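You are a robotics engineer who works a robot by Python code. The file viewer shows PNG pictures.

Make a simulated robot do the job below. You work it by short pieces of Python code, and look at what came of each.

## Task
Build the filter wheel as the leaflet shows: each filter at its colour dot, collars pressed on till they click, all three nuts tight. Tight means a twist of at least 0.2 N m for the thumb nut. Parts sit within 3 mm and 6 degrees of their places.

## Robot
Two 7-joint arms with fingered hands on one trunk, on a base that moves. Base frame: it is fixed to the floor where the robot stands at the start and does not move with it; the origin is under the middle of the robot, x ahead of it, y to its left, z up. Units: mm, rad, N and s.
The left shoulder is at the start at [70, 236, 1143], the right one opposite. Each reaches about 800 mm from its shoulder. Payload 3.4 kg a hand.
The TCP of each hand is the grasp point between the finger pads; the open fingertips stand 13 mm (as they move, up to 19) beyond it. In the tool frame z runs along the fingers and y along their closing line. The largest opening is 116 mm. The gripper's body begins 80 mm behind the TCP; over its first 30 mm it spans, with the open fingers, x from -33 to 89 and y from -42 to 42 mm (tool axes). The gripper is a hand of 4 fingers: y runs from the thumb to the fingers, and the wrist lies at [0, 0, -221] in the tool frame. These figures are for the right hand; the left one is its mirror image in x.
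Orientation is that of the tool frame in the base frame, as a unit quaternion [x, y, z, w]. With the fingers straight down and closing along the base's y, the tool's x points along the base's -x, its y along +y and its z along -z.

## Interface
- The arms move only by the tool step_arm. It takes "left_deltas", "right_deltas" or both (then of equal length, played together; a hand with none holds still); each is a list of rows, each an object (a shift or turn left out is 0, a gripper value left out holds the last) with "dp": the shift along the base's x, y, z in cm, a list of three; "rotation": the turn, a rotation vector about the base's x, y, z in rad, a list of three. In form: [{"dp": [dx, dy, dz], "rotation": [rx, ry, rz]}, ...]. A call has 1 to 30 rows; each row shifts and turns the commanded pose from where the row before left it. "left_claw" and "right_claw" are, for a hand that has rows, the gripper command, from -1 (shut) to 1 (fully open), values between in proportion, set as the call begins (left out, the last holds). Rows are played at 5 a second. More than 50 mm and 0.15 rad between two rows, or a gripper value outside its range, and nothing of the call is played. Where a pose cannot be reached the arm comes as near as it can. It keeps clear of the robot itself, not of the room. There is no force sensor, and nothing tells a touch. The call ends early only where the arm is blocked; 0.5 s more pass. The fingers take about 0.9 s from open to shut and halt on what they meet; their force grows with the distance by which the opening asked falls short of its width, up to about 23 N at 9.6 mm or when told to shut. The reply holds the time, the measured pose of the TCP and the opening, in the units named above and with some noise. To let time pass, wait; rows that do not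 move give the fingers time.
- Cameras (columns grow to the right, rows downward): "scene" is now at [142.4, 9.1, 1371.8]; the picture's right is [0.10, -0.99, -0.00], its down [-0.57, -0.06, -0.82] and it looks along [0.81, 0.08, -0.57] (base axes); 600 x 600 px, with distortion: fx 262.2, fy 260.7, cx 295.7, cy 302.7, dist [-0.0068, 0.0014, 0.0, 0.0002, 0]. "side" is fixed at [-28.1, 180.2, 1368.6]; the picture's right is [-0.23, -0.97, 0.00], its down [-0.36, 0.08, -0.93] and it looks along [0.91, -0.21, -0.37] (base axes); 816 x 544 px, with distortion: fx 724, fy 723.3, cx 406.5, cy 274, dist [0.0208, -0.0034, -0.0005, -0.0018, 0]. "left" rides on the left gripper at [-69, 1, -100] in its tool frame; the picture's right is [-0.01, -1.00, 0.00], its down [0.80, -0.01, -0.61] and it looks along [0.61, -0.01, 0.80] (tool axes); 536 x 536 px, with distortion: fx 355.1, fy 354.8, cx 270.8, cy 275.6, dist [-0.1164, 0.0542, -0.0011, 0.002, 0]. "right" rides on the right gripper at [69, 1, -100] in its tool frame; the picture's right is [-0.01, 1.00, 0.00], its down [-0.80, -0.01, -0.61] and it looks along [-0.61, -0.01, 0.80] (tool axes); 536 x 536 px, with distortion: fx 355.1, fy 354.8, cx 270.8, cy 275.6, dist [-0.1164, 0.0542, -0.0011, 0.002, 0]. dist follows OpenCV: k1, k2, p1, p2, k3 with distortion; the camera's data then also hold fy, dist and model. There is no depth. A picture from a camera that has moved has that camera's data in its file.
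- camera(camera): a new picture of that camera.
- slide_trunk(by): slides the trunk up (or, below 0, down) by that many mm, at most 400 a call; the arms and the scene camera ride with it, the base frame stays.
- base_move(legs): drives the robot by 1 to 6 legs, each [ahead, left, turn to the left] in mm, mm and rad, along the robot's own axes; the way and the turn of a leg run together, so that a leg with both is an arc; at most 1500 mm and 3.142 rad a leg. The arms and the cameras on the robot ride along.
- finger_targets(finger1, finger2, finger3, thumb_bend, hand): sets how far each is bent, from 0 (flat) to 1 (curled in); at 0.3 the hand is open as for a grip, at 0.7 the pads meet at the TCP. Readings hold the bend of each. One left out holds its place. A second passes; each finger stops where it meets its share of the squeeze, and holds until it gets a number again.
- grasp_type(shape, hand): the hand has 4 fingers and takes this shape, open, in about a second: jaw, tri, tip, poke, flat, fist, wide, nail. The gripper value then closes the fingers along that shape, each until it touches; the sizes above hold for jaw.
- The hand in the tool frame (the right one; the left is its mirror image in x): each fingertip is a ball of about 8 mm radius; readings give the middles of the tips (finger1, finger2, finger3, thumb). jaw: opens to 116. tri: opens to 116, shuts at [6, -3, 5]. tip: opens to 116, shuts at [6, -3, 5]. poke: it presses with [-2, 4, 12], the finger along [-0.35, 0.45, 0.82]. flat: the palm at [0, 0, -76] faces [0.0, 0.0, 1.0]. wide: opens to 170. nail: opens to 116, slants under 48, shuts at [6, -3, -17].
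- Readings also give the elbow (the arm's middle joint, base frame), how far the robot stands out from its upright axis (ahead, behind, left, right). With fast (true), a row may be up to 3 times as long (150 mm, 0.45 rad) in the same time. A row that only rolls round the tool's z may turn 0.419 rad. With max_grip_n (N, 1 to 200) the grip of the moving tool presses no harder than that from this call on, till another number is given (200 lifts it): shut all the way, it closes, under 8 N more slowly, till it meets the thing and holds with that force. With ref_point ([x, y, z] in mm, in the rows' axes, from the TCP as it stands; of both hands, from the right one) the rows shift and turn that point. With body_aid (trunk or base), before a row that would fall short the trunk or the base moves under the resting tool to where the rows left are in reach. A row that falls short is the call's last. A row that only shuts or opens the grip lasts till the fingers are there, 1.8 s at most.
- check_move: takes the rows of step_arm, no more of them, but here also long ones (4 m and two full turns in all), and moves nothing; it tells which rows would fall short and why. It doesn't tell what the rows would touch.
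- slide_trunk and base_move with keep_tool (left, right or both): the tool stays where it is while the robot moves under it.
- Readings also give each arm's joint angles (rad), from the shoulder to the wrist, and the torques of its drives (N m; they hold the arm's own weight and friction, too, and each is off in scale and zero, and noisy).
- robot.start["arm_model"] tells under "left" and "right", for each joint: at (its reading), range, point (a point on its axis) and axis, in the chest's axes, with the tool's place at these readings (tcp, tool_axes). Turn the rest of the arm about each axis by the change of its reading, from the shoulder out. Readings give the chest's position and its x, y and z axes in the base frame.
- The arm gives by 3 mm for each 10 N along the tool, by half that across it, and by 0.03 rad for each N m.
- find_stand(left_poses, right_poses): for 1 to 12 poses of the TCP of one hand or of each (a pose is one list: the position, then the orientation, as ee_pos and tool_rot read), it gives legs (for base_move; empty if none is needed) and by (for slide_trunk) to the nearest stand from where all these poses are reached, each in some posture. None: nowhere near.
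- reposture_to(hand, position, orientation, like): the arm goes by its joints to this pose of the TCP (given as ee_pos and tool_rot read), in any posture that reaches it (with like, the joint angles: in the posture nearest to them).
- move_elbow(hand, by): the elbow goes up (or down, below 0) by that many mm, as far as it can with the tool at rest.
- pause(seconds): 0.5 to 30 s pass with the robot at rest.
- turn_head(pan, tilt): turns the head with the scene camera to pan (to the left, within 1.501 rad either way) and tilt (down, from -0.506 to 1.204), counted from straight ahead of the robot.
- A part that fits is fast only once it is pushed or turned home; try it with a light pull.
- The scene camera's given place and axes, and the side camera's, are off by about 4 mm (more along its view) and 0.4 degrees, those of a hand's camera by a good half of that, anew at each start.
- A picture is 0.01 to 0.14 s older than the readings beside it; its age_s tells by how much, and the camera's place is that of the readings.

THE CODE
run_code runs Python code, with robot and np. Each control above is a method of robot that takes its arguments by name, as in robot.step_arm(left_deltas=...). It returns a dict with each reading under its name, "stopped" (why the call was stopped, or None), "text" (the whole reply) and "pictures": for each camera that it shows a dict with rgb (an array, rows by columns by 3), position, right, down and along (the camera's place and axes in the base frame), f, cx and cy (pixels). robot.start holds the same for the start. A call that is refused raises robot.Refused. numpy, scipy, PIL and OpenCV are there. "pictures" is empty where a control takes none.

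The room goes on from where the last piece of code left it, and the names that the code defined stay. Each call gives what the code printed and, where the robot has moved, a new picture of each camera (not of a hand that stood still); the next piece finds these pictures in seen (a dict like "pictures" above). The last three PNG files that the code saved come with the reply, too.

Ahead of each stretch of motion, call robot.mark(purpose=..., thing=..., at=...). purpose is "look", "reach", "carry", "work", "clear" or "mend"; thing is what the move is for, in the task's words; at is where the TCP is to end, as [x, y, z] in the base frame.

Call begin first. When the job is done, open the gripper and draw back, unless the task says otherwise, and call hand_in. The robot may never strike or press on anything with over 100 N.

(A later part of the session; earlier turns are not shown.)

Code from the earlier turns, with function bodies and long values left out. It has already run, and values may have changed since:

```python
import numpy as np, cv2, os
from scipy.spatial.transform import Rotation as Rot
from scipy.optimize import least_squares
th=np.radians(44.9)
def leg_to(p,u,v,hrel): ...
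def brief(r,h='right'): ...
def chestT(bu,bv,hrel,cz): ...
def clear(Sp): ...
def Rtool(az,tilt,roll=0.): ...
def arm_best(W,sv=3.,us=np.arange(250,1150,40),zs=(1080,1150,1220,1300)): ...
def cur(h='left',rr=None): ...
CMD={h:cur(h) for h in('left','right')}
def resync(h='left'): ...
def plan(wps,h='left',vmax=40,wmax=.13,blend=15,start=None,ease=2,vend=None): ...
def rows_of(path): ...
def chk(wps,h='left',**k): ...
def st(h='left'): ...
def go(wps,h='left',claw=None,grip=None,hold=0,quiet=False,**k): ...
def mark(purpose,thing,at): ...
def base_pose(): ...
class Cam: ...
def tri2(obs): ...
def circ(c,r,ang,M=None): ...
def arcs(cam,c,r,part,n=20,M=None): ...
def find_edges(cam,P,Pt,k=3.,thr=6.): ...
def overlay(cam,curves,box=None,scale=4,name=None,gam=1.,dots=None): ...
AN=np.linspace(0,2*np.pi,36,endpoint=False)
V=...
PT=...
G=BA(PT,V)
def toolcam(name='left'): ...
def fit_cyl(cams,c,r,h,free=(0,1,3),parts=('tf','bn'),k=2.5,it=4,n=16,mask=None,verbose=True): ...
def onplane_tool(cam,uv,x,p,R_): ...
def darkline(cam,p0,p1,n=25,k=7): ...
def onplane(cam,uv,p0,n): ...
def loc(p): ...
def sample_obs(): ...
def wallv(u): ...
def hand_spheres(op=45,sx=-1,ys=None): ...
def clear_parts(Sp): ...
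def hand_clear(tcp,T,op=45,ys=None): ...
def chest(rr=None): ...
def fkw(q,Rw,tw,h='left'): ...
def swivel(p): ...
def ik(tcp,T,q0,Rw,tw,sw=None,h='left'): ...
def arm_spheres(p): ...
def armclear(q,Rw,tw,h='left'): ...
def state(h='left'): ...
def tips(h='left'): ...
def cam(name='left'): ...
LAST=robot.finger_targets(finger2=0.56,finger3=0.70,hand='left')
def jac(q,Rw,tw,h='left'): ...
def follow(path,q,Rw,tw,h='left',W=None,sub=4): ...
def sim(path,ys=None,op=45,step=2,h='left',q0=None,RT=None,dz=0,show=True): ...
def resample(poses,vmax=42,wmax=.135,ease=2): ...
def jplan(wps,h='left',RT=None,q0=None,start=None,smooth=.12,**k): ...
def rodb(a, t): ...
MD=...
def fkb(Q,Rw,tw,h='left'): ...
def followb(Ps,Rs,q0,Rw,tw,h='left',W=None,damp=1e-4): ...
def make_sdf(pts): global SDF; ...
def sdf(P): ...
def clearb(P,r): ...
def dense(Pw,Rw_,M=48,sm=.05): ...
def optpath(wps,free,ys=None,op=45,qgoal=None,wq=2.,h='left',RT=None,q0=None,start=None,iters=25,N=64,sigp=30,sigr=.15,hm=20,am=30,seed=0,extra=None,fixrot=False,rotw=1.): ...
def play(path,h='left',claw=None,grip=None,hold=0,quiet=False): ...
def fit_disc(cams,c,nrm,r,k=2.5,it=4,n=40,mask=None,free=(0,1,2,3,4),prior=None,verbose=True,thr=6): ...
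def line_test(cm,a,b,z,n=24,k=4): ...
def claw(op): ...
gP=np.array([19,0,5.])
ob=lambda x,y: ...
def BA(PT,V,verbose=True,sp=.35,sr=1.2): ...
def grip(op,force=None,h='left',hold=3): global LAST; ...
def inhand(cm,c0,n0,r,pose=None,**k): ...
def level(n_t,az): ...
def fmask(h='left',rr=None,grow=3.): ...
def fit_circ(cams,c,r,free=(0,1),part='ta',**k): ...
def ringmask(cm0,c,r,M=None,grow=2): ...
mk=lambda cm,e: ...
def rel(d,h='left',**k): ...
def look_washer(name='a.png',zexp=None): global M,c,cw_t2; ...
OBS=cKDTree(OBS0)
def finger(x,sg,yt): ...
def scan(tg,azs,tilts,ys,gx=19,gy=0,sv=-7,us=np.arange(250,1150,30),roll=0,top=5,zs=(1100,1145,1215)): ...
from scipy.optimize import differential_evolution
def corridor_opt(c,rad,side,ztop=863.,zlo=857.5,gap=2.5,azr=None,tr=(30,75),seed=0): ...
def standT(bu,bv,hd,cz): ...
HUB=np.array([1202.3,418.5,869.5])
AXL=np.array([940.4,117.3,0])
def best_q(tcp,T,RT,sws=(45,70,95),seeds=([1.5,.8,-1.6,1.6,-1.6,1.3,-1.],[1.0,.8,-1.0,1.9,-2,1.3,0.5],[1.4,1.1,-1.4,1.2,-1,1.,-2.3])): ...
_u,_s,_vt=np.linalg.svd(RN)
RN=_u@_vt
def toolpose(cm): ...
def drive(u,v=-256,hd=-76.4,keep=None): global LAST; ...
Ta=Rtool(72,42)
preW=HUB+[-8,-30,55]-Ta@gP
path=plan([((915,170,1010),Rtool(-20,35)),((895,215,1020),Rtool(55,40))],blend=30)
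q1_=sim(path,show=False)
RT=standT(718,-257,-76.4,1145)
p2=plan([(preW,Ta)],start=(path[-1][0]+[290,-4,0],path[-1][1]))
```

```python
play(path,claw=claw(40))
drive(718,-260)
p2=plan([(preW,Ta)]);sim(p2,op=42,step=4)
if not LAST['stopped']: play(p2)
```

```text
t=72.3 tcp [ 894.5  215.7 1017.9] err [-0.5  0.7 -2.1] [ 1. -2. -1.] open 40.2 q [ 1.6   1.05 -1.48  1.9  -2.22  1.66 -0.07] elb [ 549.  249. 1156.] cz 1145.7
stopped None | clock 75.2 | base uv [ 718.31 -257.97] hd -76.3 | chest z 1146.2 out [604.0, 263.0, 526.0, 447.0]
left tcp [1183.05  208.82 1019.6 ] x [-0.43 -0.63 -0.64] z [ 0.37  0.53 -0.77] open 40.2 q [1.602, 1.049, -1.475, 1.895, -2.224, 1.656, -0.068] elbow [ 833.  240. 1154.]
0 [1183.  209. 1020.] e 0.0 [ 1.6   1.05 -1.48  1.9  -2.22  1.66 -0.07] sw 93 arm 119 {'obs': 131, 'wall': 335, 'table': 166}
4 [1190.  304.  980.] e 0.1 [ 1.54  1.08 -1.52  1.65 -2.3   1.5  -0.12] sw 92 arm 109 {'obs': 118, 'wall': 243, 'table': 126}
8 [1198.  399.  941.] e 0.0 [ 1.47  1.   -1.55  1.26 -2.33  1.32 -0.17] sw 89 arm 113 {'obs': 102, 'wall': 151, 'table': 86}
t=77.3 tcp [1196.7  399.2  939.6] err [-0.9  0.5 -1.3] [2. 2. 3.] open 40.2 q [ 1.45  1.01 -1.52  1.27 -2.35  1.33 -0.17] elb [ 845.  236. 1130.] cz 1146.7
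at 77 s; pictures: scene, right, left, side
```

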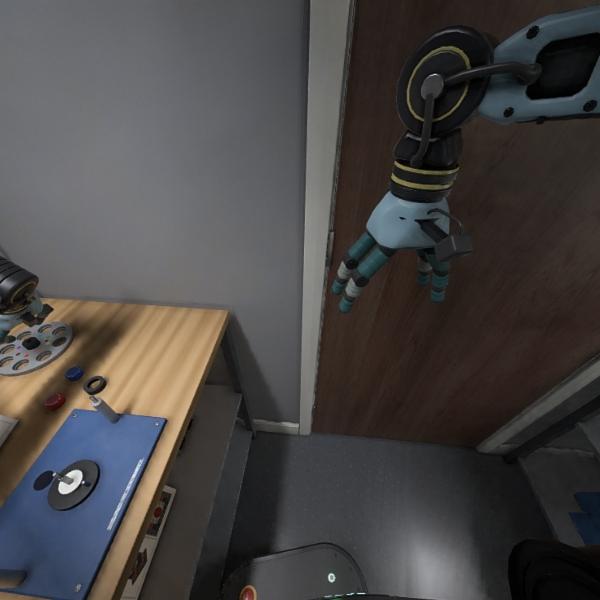

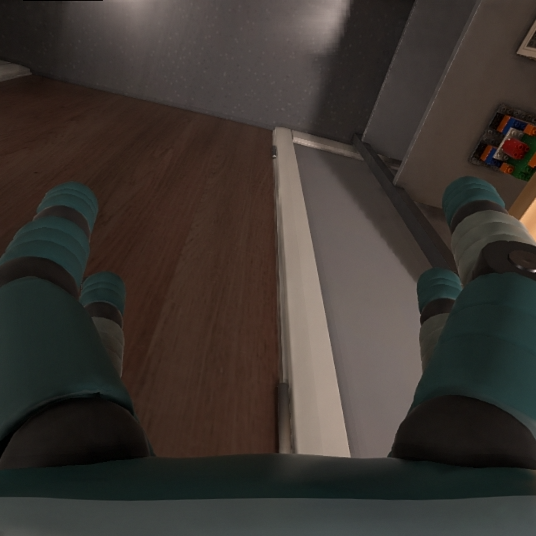

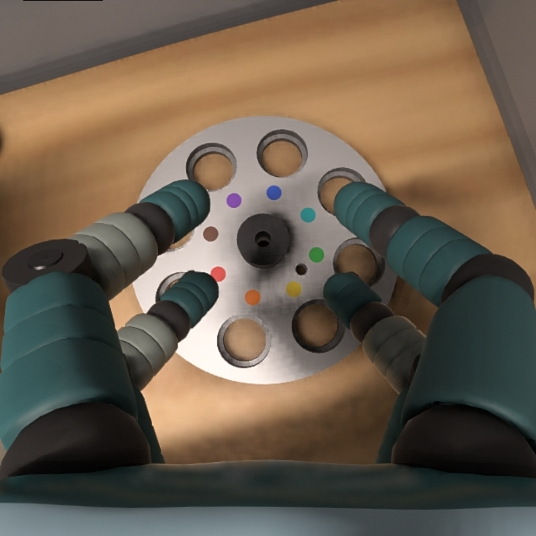

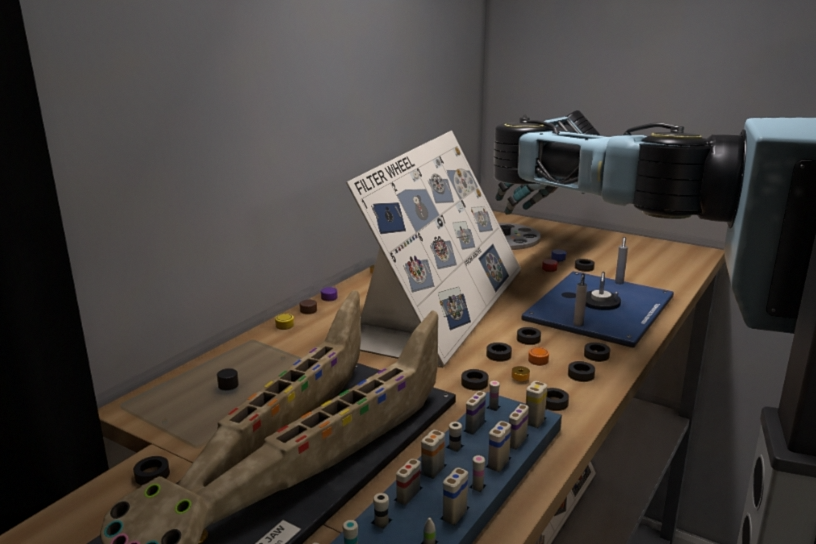

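```python
V['T']=T_=Cam(seen['left'],'left');mT=fmask()
COL=['green','teal','blue','purple','brown','red','orange','yellow']   # counter-clockwise from the key hole, 22.5+45k deg
def blob(cm,uv,rad):
    x0,y0=int(round(uv[0])),int(round(uv[1]));R_=int(rad*1.7)+1;w=cm.rgb[y0-R_:y0+R_+1,x0-R_:x0+R_+1].astype(float);Y,X=np.mgrid[-R_:R_+1,-R_:R_+1];rr=np.hypot(X,Y)
    ci=np.median(w[rr<rad*.5],0);co=np.median(w[(rr>rad*1.25)&(rr<rad*1.7)],0);a=np.clip(((w-co)@(ci-co))/((ci-co)@(ci-co)),0,1);a=np.clip((a-.25)*2,0,1)*(rr<rad*1.45)
    return np.array([x0+(a*X).sum()/a.sum(),y0+(a*Y).sum()/a.sum()])
dots=dict(zip(COL,[(316.5,255),(308,215),(274,192.5),(234,200.5),(210.5,234),(218,274),(253,297),(293.5,289)]))
dots={k:blob(T_,v,7.3) for k,v in dots.items()}
for k in('blue','purple','brown','red','yellow','orange'): PT['d'+k]['T']=tuple(dots[k])
PT['keyhole']['T']=tuple(blob(T_,(301.5,269.5),5.5))
G.update(BA(PT,V,verbose=False));print([G['d'+k].round(1) for k in('blue','purple','brown','red','yellow','orange')])
ZW=np.mean([G['d'+k][2] for k in('blue','purple','brown','red','yellow','orange')]);print(ZW)
D3=np.array([T_.onz(dots[k],ZW) for k in COL]);cw=D3.mean(0);rel_=D3-cw;print(cw,np.hypot(rel_[:,0],rel_[:,1]));an=np.degrees(np.arctan2(rel_[:,1],rel_[:,0]))-22.5-45*np.arange(8);an=(an+180)%360-180;print(an);yawW=an.mean()
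kh=T_.onz(PT['keyhole']['T'],ZW)-cw;print('key',np.hypot(*kh[:2]),np.degrees(np.arctan2(kh[1],kh[0])))
cur_=[]
for k in (2,3,6,7):
    a=np.radians(yawW+22.5+45*k);x=fit_circ([T_],cw+55*np.array([np.cos(a),np.sin(a),0]),15.5,free=(0,1,3),mask=mT,k=3);print(k,np.hypot(*(x[:2]-cw[:2])).round(2),np.degrees(np.arctan2(x[1]-cw[1],x[0]-cw[0]))-22.5-45*k);cur_.append(circ(x[:3],x[3],AN))
x=fit_circ([T_],cw,80,free=(0,1,3),mask=mT,k=5,n=40)
xh=fit_circ([T_],cw+[0,0,16],14.5,free=(0,1,3),k=3)
overlay(T_,cur_+[circ(xh[:3],xh[3],AN),circ(xh[:3],4.25,AN)],(170,110,400,390),5,'a.png',gam=.8)
```

```text
left [ 0.36 -0.03  0.04  0.24 -1.11 -2.51] +- [0.3 0.3 0.5 1.1 1.  0.9]
right [-1.04 -0.09  0.26  0.06  2.06  3.49] +- [1.  0.9 0.7 1.6 1.8 1.4]
scene [2.41 1.6  3.32 9.54 7.68 5.43] +- [1.1 1.4 0.9 2.  1.6 1.7]
side [ 1.04 -1.75 -1.55 -2.33 -2.13  2.45] +- [1.3 1.7 1.3 1.4 1.1 1.4]


[array([1214.8,  445.6,  860.1]), array([1191.3,  448.3,  859.8]), array([1172.8,  433.3,  860.1]), array([1169.6,  409.4,  860.5]), array([1208.5,  388.7,  860.5]), array([1185.2,  391.3,  860.3])]
860.2190394493131
[1199.72  418.45  860.22] [30.89 30.91 30.96 30.96 30.86 31.57 30.79 30.97]
[-51.03 -51.06 -51.3  -51.46 -51.45 -50.93 -50.86 -51.1 ]
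key 25.83835833671106 -51.03790826800294
 fit [1226.59  467.38  860.22   15.09    0.  ] med 0.07 n 32
2 55.83 -51.26965063648998
 fit [1184.19  472.07  860.22   15.04    0.  ] med 0.13 n 27
3 55.82 -51.349989208646875
 fit [1173.1   369.58  860.22   15.2     0.  ] med 0.1 n 30
6 55.65 -411.0820865905914
 fit [1215.57  364.98  860.22   15.11    0.  ] med 0.05 n 22
7 55.77 -410.99175435965265
 fit [1199.8   418.47  860.22   78.66    0.  ] med 0.08 n 53
 fit [1200.97  417.63  876.22   15.11    0.  ] med 0.32 n 32
at 77 s; pictures: a.png
```

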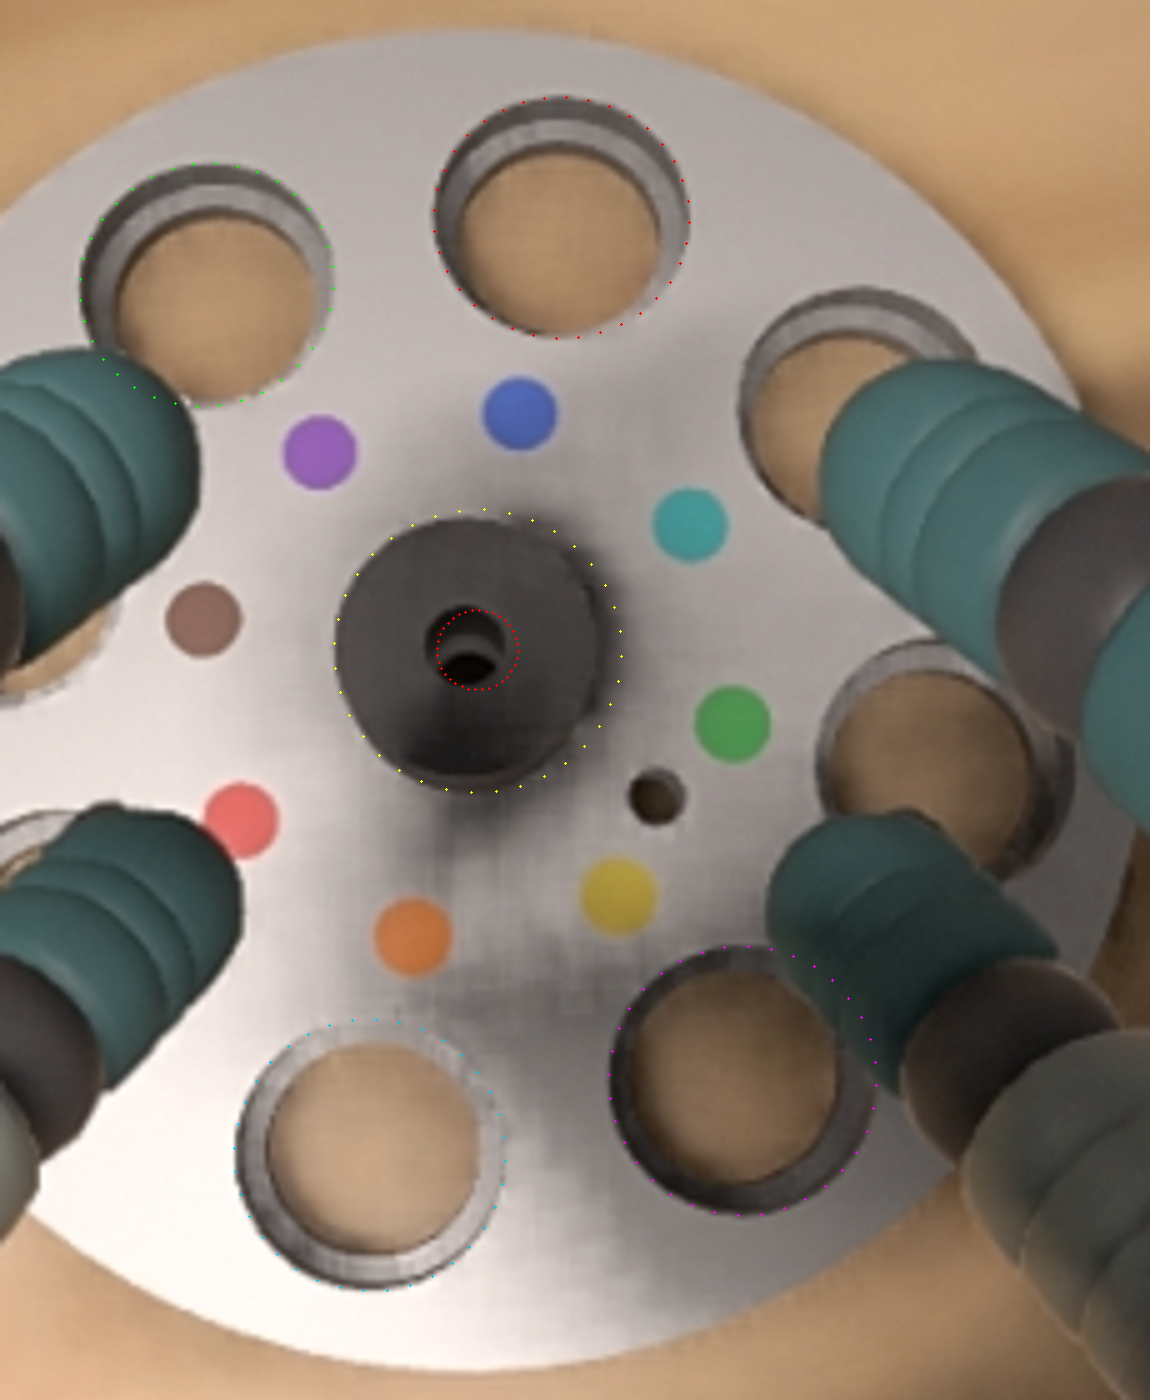

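```python
ZW0=859.4;HUB=np.array([*T_.onz(T_.proj(cw)[0],ZW0)[:2],869.3]);print(HUB)
tcpH=HUB-Ta@gP
go([(tcpH+[0,0,22],Ta),(tcpH+[0,0,.8],Ta)],vmax=25,blend=10,hold=1)
def fit_wheel(cm,c,yaw,mask,free=(0,1,2,3),M0=None,k=2.5,use=('dots','pockets','rim','key'),n=20,verbose=True,it=4,skip=()):
    circles=[]
    for i in range(8):
        a=np.radians(22.5+45*i);d=np.array([np.cos(a),np.sin(a),0])
        if 'dots' in use: circles.append((31*d,4.5,n//2))
        if 'pockets' in use and i not in skip: circles.append((56*d,15.2,n))
    if 'rim' in use: circles.append((np.zeros(3),79.,3*n))
    if 'key' in use: circles.append((np.array([26.,0,0]),3.3,n//2))
    L0=[];L1=[]
    for cc,r_,n_ in circles:
        an=np.linspace(0,2*np.pi,n_,endpoint=False);L0.append(circ(cc,r_,an));L1.append(circ(cc,r_,an+.01))
    L0=np.vstack(L0);L1=np.vstack(L1);x=np.r_[c,yaw,0,0].astype(float);free=list(free)
    Mx=lambda x:Rot.from_rotvec(np.radians([x[4],x[5],0])).as_matrix()@Rot.from_euler('z',np.radians(x[3])).as_matrix()
    for i in range(it):
        e,nn,ok=find_edges(cm,L0@Mx(x).T+x[:3],L1@Mx(x).T+x[:3],k if i<2 else min(k,1.6),8);ok&=mask(cm,e)
        def res(y):
            xx=x.copy();xx[free]=y;return ((cm.proj(L0[ok]@Mx(xx).T+xx[:3])-e[ok])*nn[ok]).sum(1)
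        s=least_squares(res,x[free],loss='cauchy',f_scale=.3);x[free]=s.x
    if verbose: print(' wheel',x.round(2),'med',np.median(np.abs(s.fun)).round(2),'n',len(s.fun))
    return x,Mx(x),L0@Mx(x).T+x[:3]
fit_wheel(T_,cw,yawW,mT)
a_=cam();x,M,Lp_=fit_wheel(a_,[*HUB[:2],ZW0],yawW,fmask(),k=4);p,R_=toolpose(a_)
print('hub in tool',R_.T@(x[:3]+[0,0,10]-p))
overlay(a_,[Lp_],(60,100,480,470),3,'a.png')
```

```text
[1199.75  418.59  869.3 ]
t=78.8 tcp [1202.9  428.9  885.9] err [-0.2  0.1 -0.6] [ 3. -1.  2.] open 40.2 q [ 1.36  0.93 -1.53  1.05 -2.35  1.15 -0.2 ] elb [ 864.  224. 1105.] cz 1146.7
 wheel [1199.85  418.64  859.33  -51.16    0.      0.  ] med 0.13 n 223
 wheel [1199.56  420.54  859.66  -51.1     0.      0.  ] med 0.11 n 173
hub in tool [19.47  1.65  4.9 ]
at 79 s; pictures: scene, left, side, a.png
```

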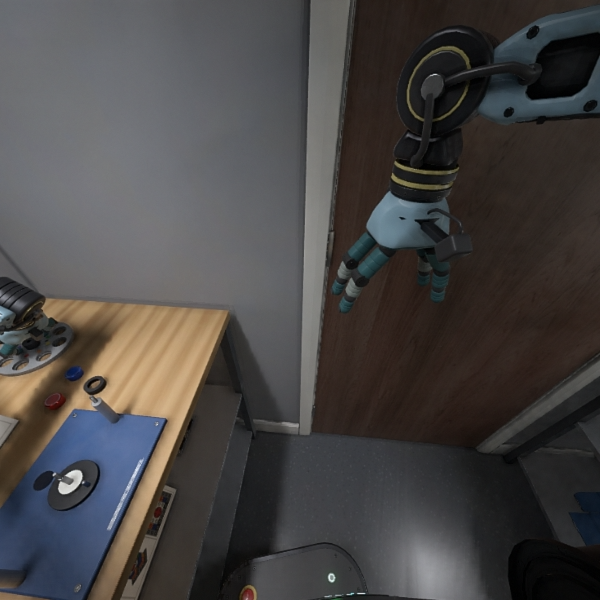

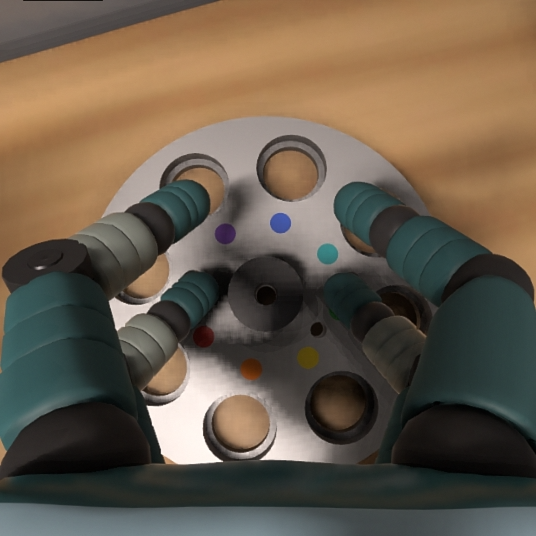

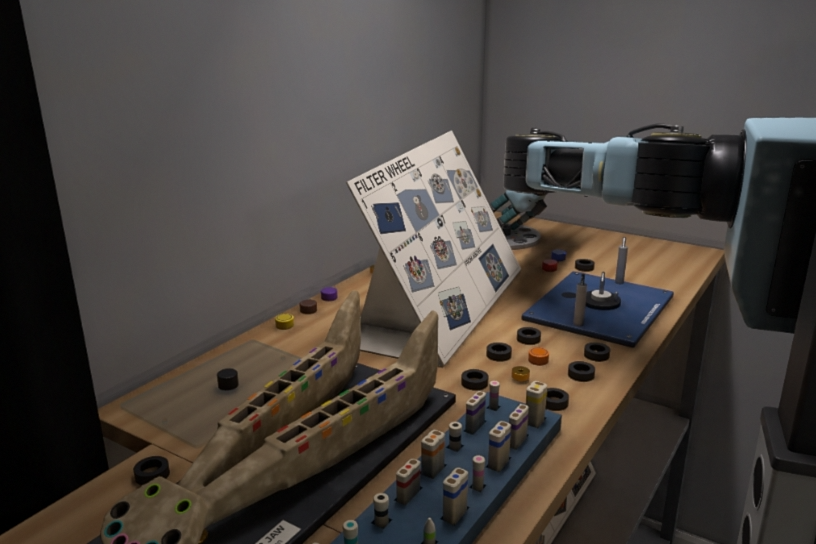

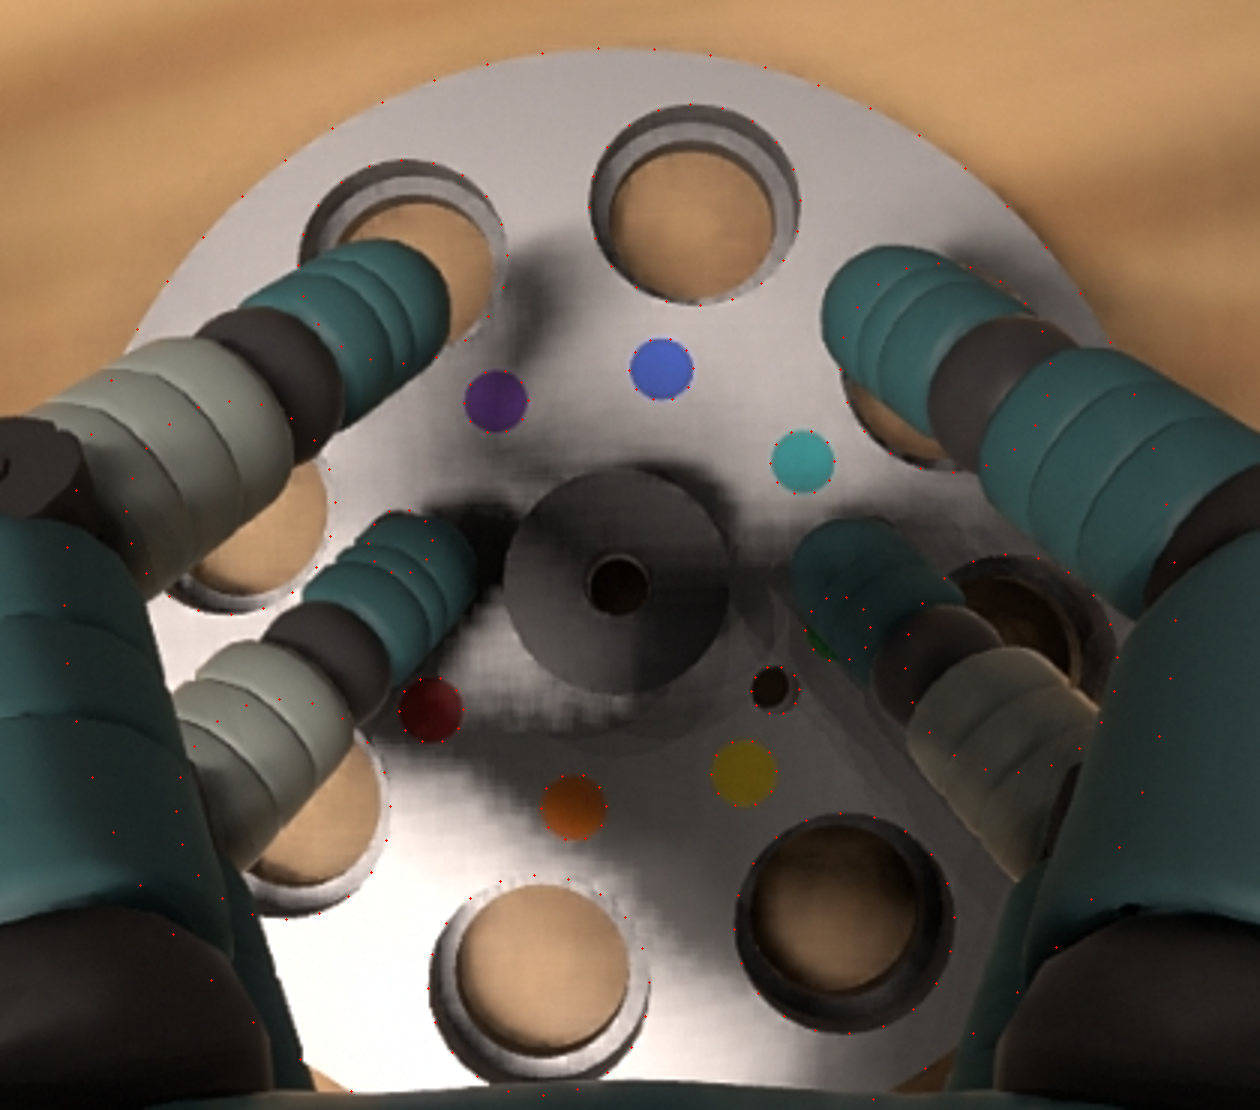

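```python
grip(16,200,hold=1)
mark('carry','wheel',AXL+[0,0,910])
p0=CMD['left'][0]
go([(p0+[0,0,12],Ta),(p0+[-3,-15,60],Ta)],vmax=15,hold=1);print(LAST['left_fingertips'])
a_=cam();p,R_=toolpose(a_);x,M,Lp_=fit_wheel(a_,p+R_@np.array([19,0.5,5])-[0,0,10],yawW,fmask(),k=5,free=(0,1,2,3,4,5),it=6)
wt=R_.T@(x[:3]-p);wM=R_.T@M;print('wheel in tool',wt,wM[:,2])
overlay(a_,[Lp_],(60,100,480,470),3,'a.png')
```

```text
t=80.6 tcp [1202.6  427.8  886.4] err [-0.5 -1.1 -0.1] [1. 1. 0.] open 15.4 q [ 1.36  0.93 -1.53  1.05 -2.35  1.16 -0.2 ] elb [ 863.  225. 1109.] cz 1146.7
[[-19.1, 13.9, 3.5], [18.4, 17.5, 4.9], [19.1, -18.6, 5.5], [-19.8, -14.9, 4.1]] [0.66, 0.63, 0.63, 0.65]
t=82.4 tcp [1200.3  415.5  945.9] err [ 0.2  1.7 -0.6] [ 3. -1.  2.] open 15.3 q [ 1.45  0.99 -1.5   1.2  -2.34  1.3  -0.23] elb [ 849.  234. 1126.] cz 1146.7
[[-18.9, 15.3, 5.5], [17.8, 15.9, 5.1], [18.9, -16.2, 4.0], [-18.6, -15.9, 5.0]]
 wheel [1197.31  403.65  921.81  -50.25   -2.84   -5.06] med 0.13 n 20
wheel in tool [24.28 -0.17 10.32] [-0.68  0.1  -0.72]
at 82 s; pictures: scene, left, side, a.png
```

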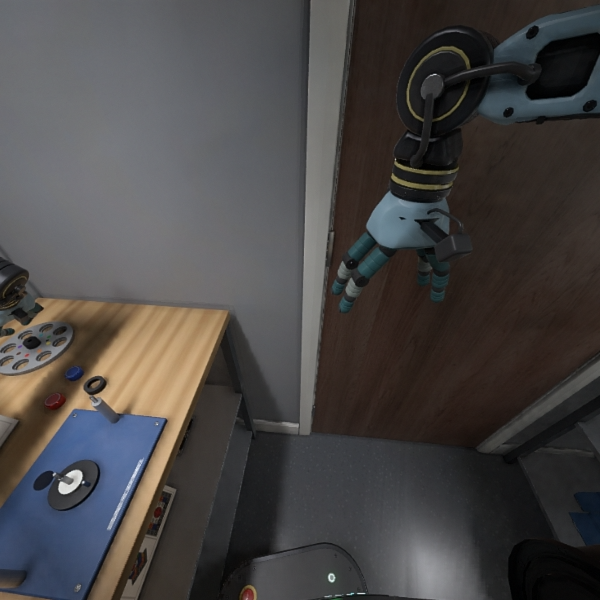

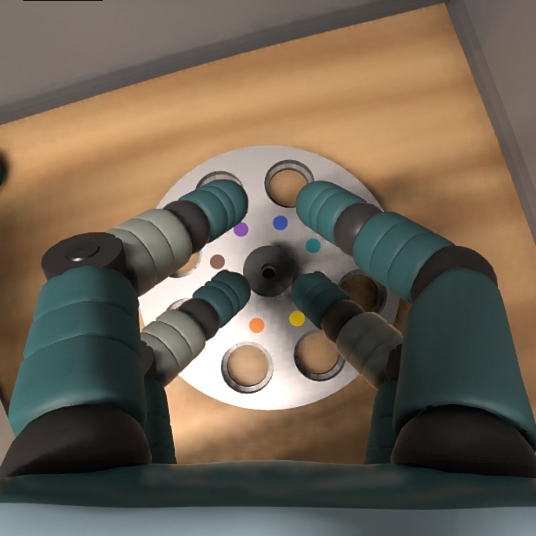

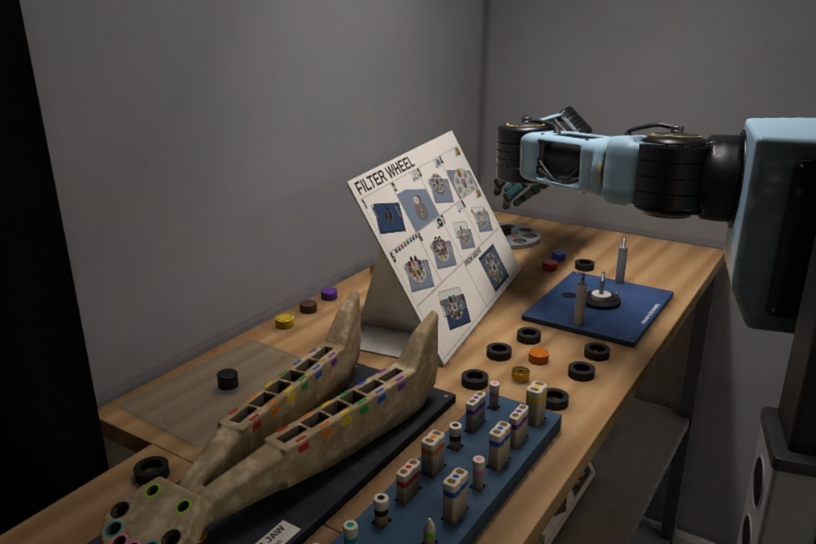

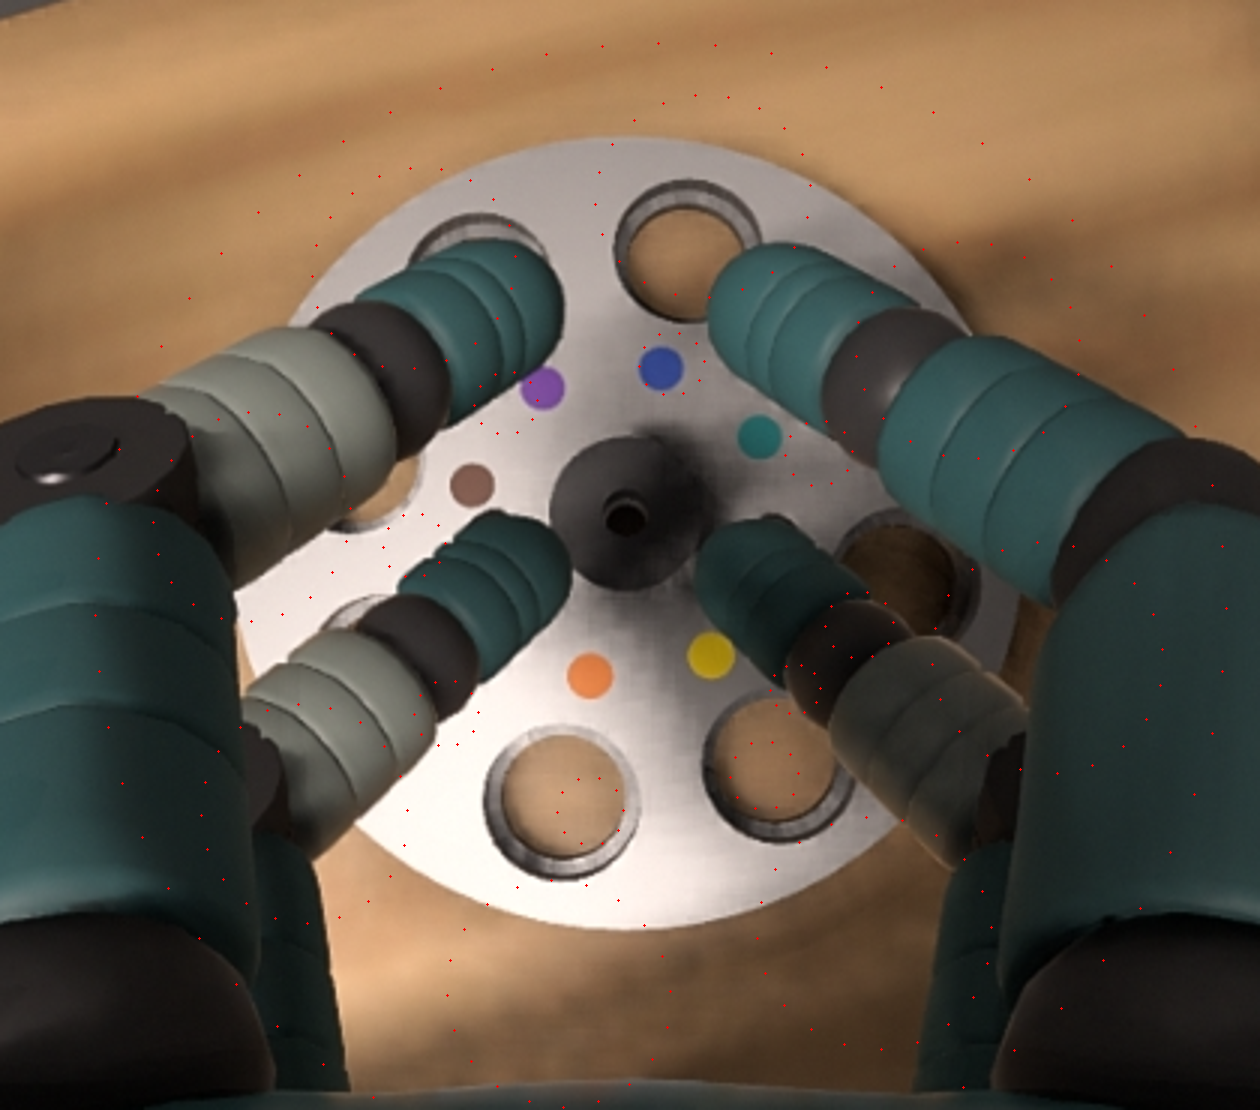

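```python
def wheel_guess(cm,dotuv,z):  # from colour-dot pixels
    ks=list(dotuv);P=np.array([cm.onz(dotuv[k],z)[:2] for k in ks]);an=np.radians([22.5+45*COL.index(k) for k in ks]);L=31*np.stack([np.cos(an),np.sin(an)],1)
    a=L-L.mean(0);b=P-P.mean(0);y=np.arctan2((a[:,0]*b[:,1]-a[:,1]*b[:,0]).sum(),(a*b).sum());Rm=np.array([[np.cos(y),-np.sin(y)],[np.sin(y),np.cos(y)]])
    return np.r_[P.mean(0)-Rm@L.mean(0),z],np.degrees(y)
c0,y0=wheel_guess(a_,{'blue':(280,222.5),'teal':(313,245.5),'brown':(217,261.5),'orange':(256.5,325),'yellow':(296.5,318.5)},ZW0)
x,M,Lp_=fit_wheel(a_,c0,y0,fmask(),k=3)
p,R_=toolpose(a_);dd=x[:3]+[0,0,8.8]-(p+R_@gP);print(dd)
mark('mend','wheel',CMD['left'][0]+dd)
p0=CMD['left'][0]
go([(p0+dd*[1,1,0]+[0,0,dd[2]+25],Ta),(p0+dd,Ta)],vmax=18,blend=8,claw=claw(40),hold=1)
a_=cam();p,R_=toolpose(a_);x,M,Lp_=fit_wheel(a_,p+R_@gP-[0,0,8.8],yawW,fmask(),k=4);print('hub offset',x[:3]+[0,0,8.8]-(p+R_@gP))
```

```text
wheel [1200.86  417.62  859.07  -52.9     0.      0.  ] med 0.12 n 155
[  3.61  13.59 -61.42]
t=83.9 tcp [1203.3  429.5  884.8] err [-0.4  2.  -0.3] [4. 0. 3.] open 39.8 q [ 1.36  0.92 -1.55  1.04 -2.34  1.14 -0.19] elb [ 865.  226. 1109.] cz 1149.2
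 wheel [1200.21  417.94  860.07  -52.89    0.      0.  ] med 0.1 n 179
hub offset [-0.42 -0.68 -1.33]
at 84 s; pictures: scene, left, side
```

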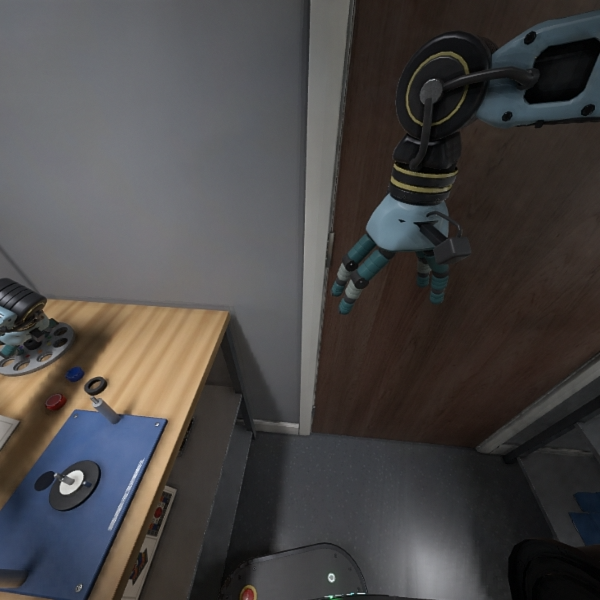

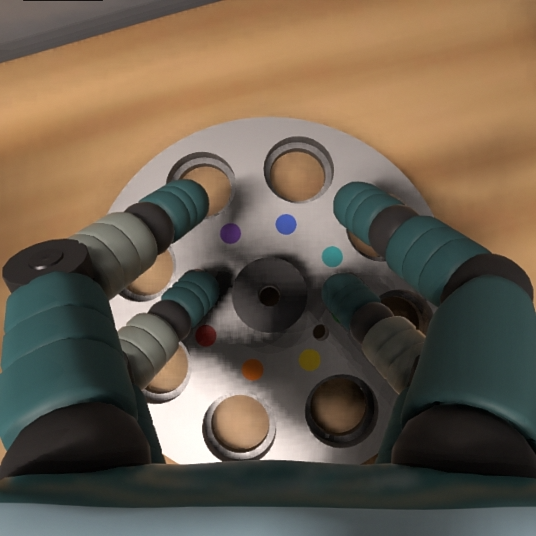

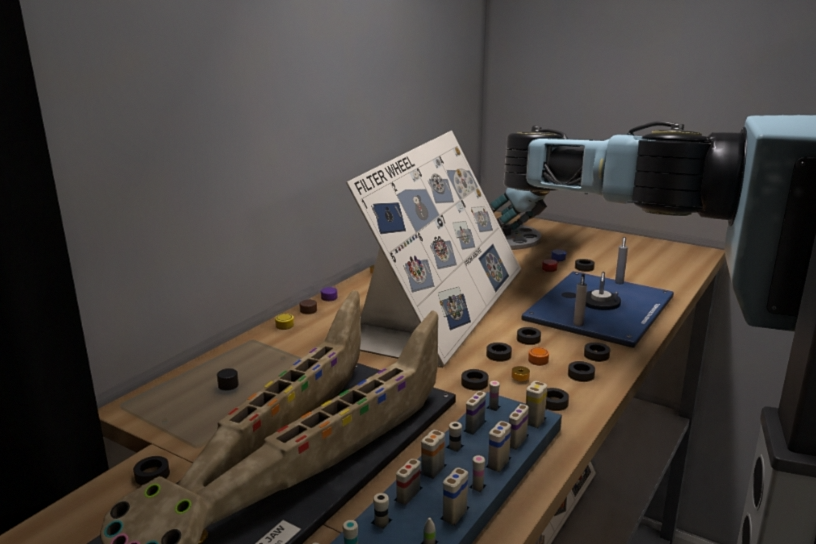

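```python
rel([-.4,-.7,-1.5],quiet=True)
grip(0,200,hold=1);print(LAST['left_joint torques'])
def held_wheel(name=None,k=3,**kw):
    a=cam();p,R_=toolpose(a);global wt,wM
    M0=R_@wM;yaw=np.degrees(np.arctan2(M0[1,0],M0[0,0]))
    x,M,Lp_=fit_wheel(a,p+R_@wt,yaw,fmask(),k=k,free=(0,1,2,3,4,5),it=6,**kw);wt=R_.T@(x[:3]-p);wM=R_.T@M;print(' in tool',wt.round(1),wM[:,2].round(3))
    if name: overlay(a,[Lp_],(60,100,480,470),3,name)
    return a,x,M
wt=R_.T@(x[:3]-p)+R_.T@np.array([.4,.7,1.5]);wM=R_.T@M
a_,x,M=held_wheel('a.png')
rel([0,0,10],vmax=5,hold=1);print(LAST['left_fingertips'],LAST['left_joint torques'])
a_,x,M=held_wheel('b.png',k=4)
```

```text
t=89.8 tcp [1203.   428.   884.8] err [-0.3  1.3  1.2] [4. 0. 3.] open 7.2 q [ 1.36  0.92 -1.55  1.04 -2.34  1.14 -0.19] elb [ 864.  225. 1108.] cz 1149.8
[[-18.9, 5.3, 3.6], [18.5, 17.7, 4.1], [18.7, -17.6, 3.8], [-18.6, -3.0, 3.1]] [0.71, 0.63, 0.63, 0.72]
[10.03, 1.33, 3.42, 0.4, 0.1, -0.19, 0.05]
 wheel [1200.23  418.11  859.17  -52.74    0.09   -0.02] med 0.1 n 117
 in tool [24.8 -0.1 12.5] [-0.67  0.   -0.74]
t=92.4 tcp [1204.4  429.1  891. ] err [ 1.2  2.3 -2.6] [ 4. -1.  0.] open 7.1 q [ 1.37  0.93 -1.55  1.07 -2.34  1.16 -0.19] elb [ 864.  226. 1115.] cz 1149.2
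[[-19.2, 4.5, 3.4], [18.6, 15.3, 3.6], [18.9, -15.0, 3.1], [-19.1, -2.1, 2.6]] [16.08, 1.81, 5.97, -0.72, -1.04, -0.22, -0.06]
 wheel [1201.7   418.83  864.67  -53.06   -1.25    0.42] med 0.11 n 107
 in tool [25.5 -0.2 12.8] [-0.69  0.   -0.72]
at 93 s; pictures: scene, left, side, a.png, b.png
```

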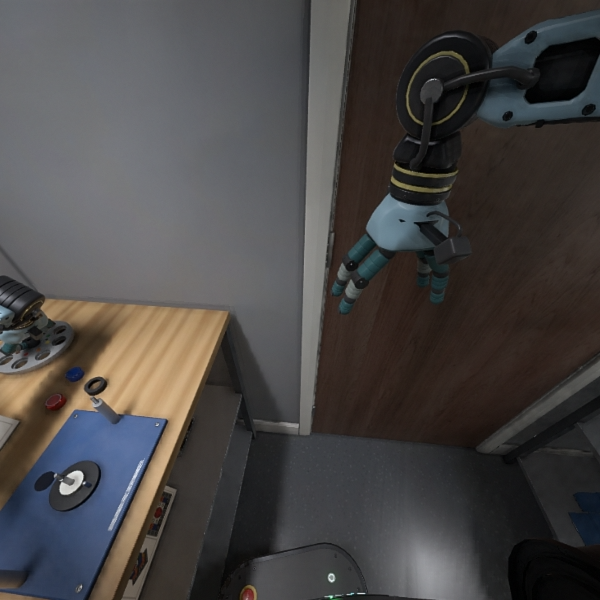

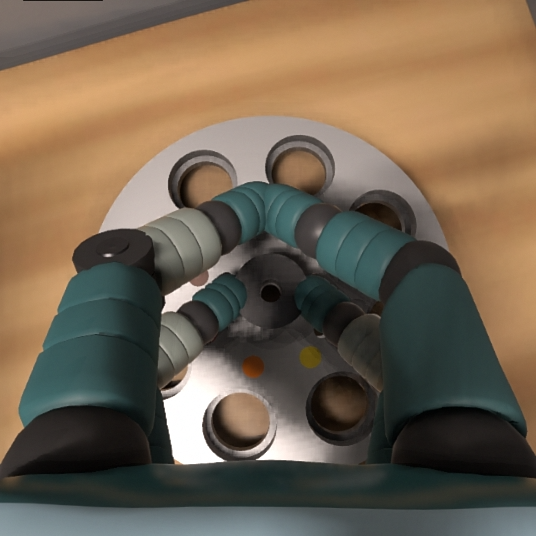

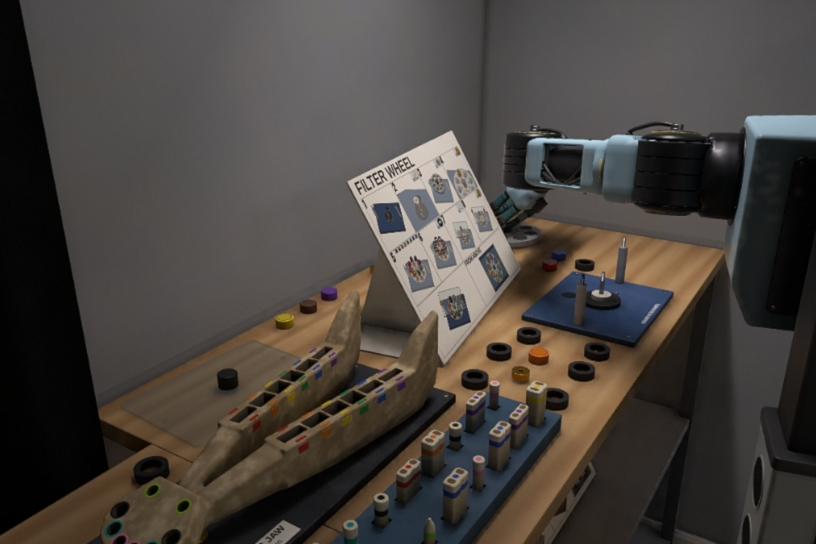

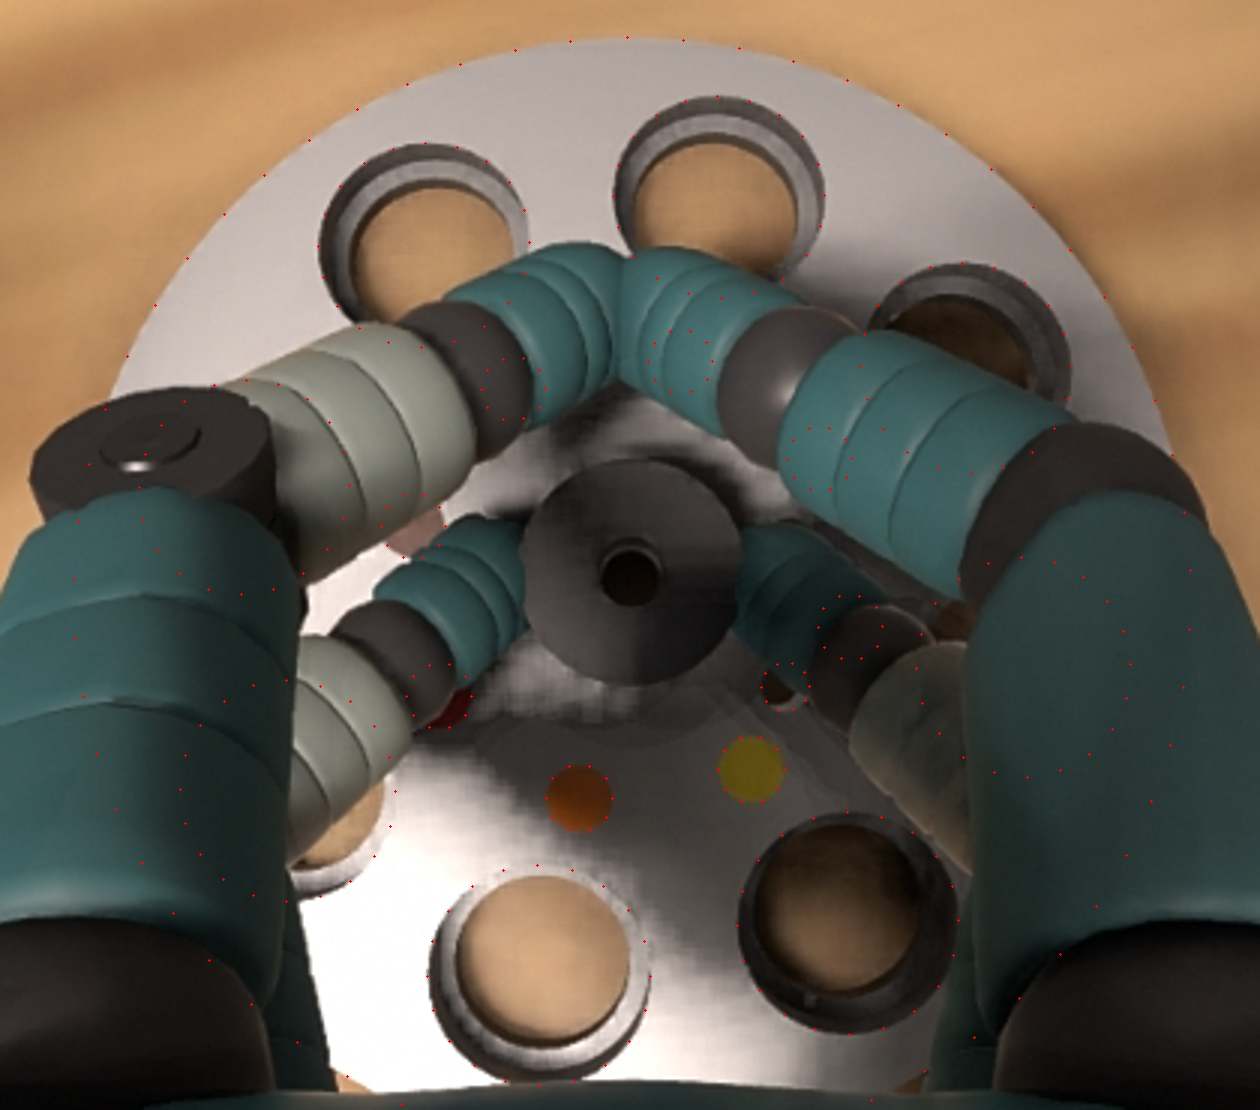

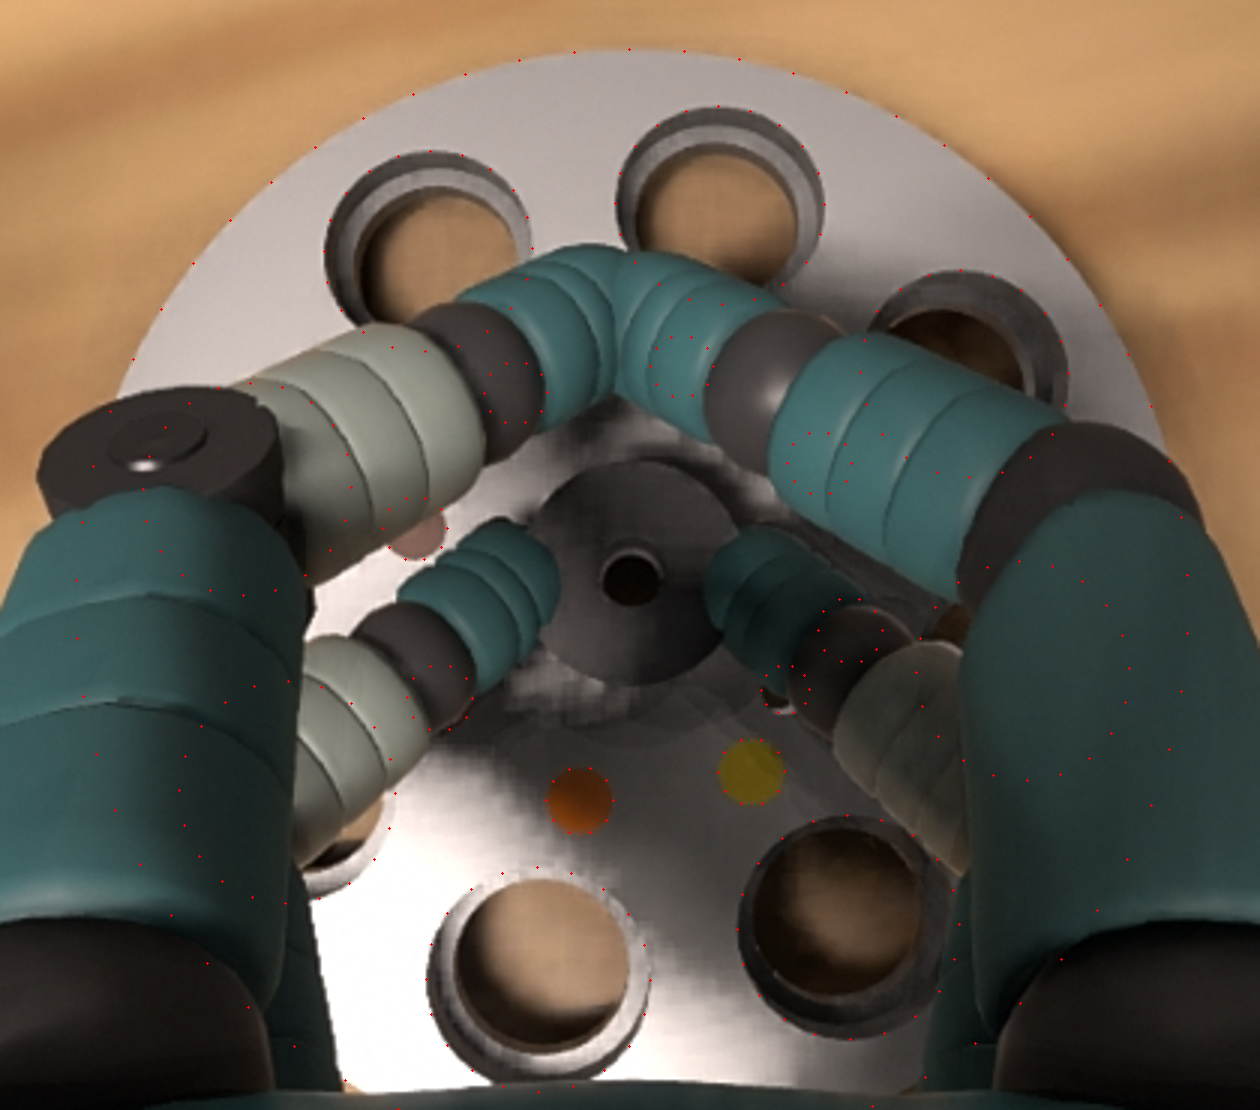

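```python
rel([0,0,12],vmax=2.5,hold=1);print(LAST['left_fingertips'],LAST['left_joint torques'])
a_,x,M=held_wheel('b.png',k=4)
```

```text
t=96.3 tcp [1204.   428.7  903.2] err [ 0.7  2.  -2.4] [ 3. -1.  2.] open 7.1 q [ 1.39  0.95 -1.54  1.09 -2.34  1.18 -0.2 ] elb [ 859.  227. 1115.] cz 1149.2
[[-19.2, 4.5, 3.4], [18.6, 15.3, 3.6], [18.9, -15.0, 3.1], [-19.1, -2.1, 2.6]] [15.37, 1.39, 5.97, -0.68, -1.01, -0.19, -0.02]
 wheel [1201.49  418.79  875.55  -53.06   -0.96    0.28] med 0.08 n 107
 in tool [25.5 -0.2 12.8] [-0.69  0.   -0.73]
at 97 s; pictures: scene, left, side, b.png
```

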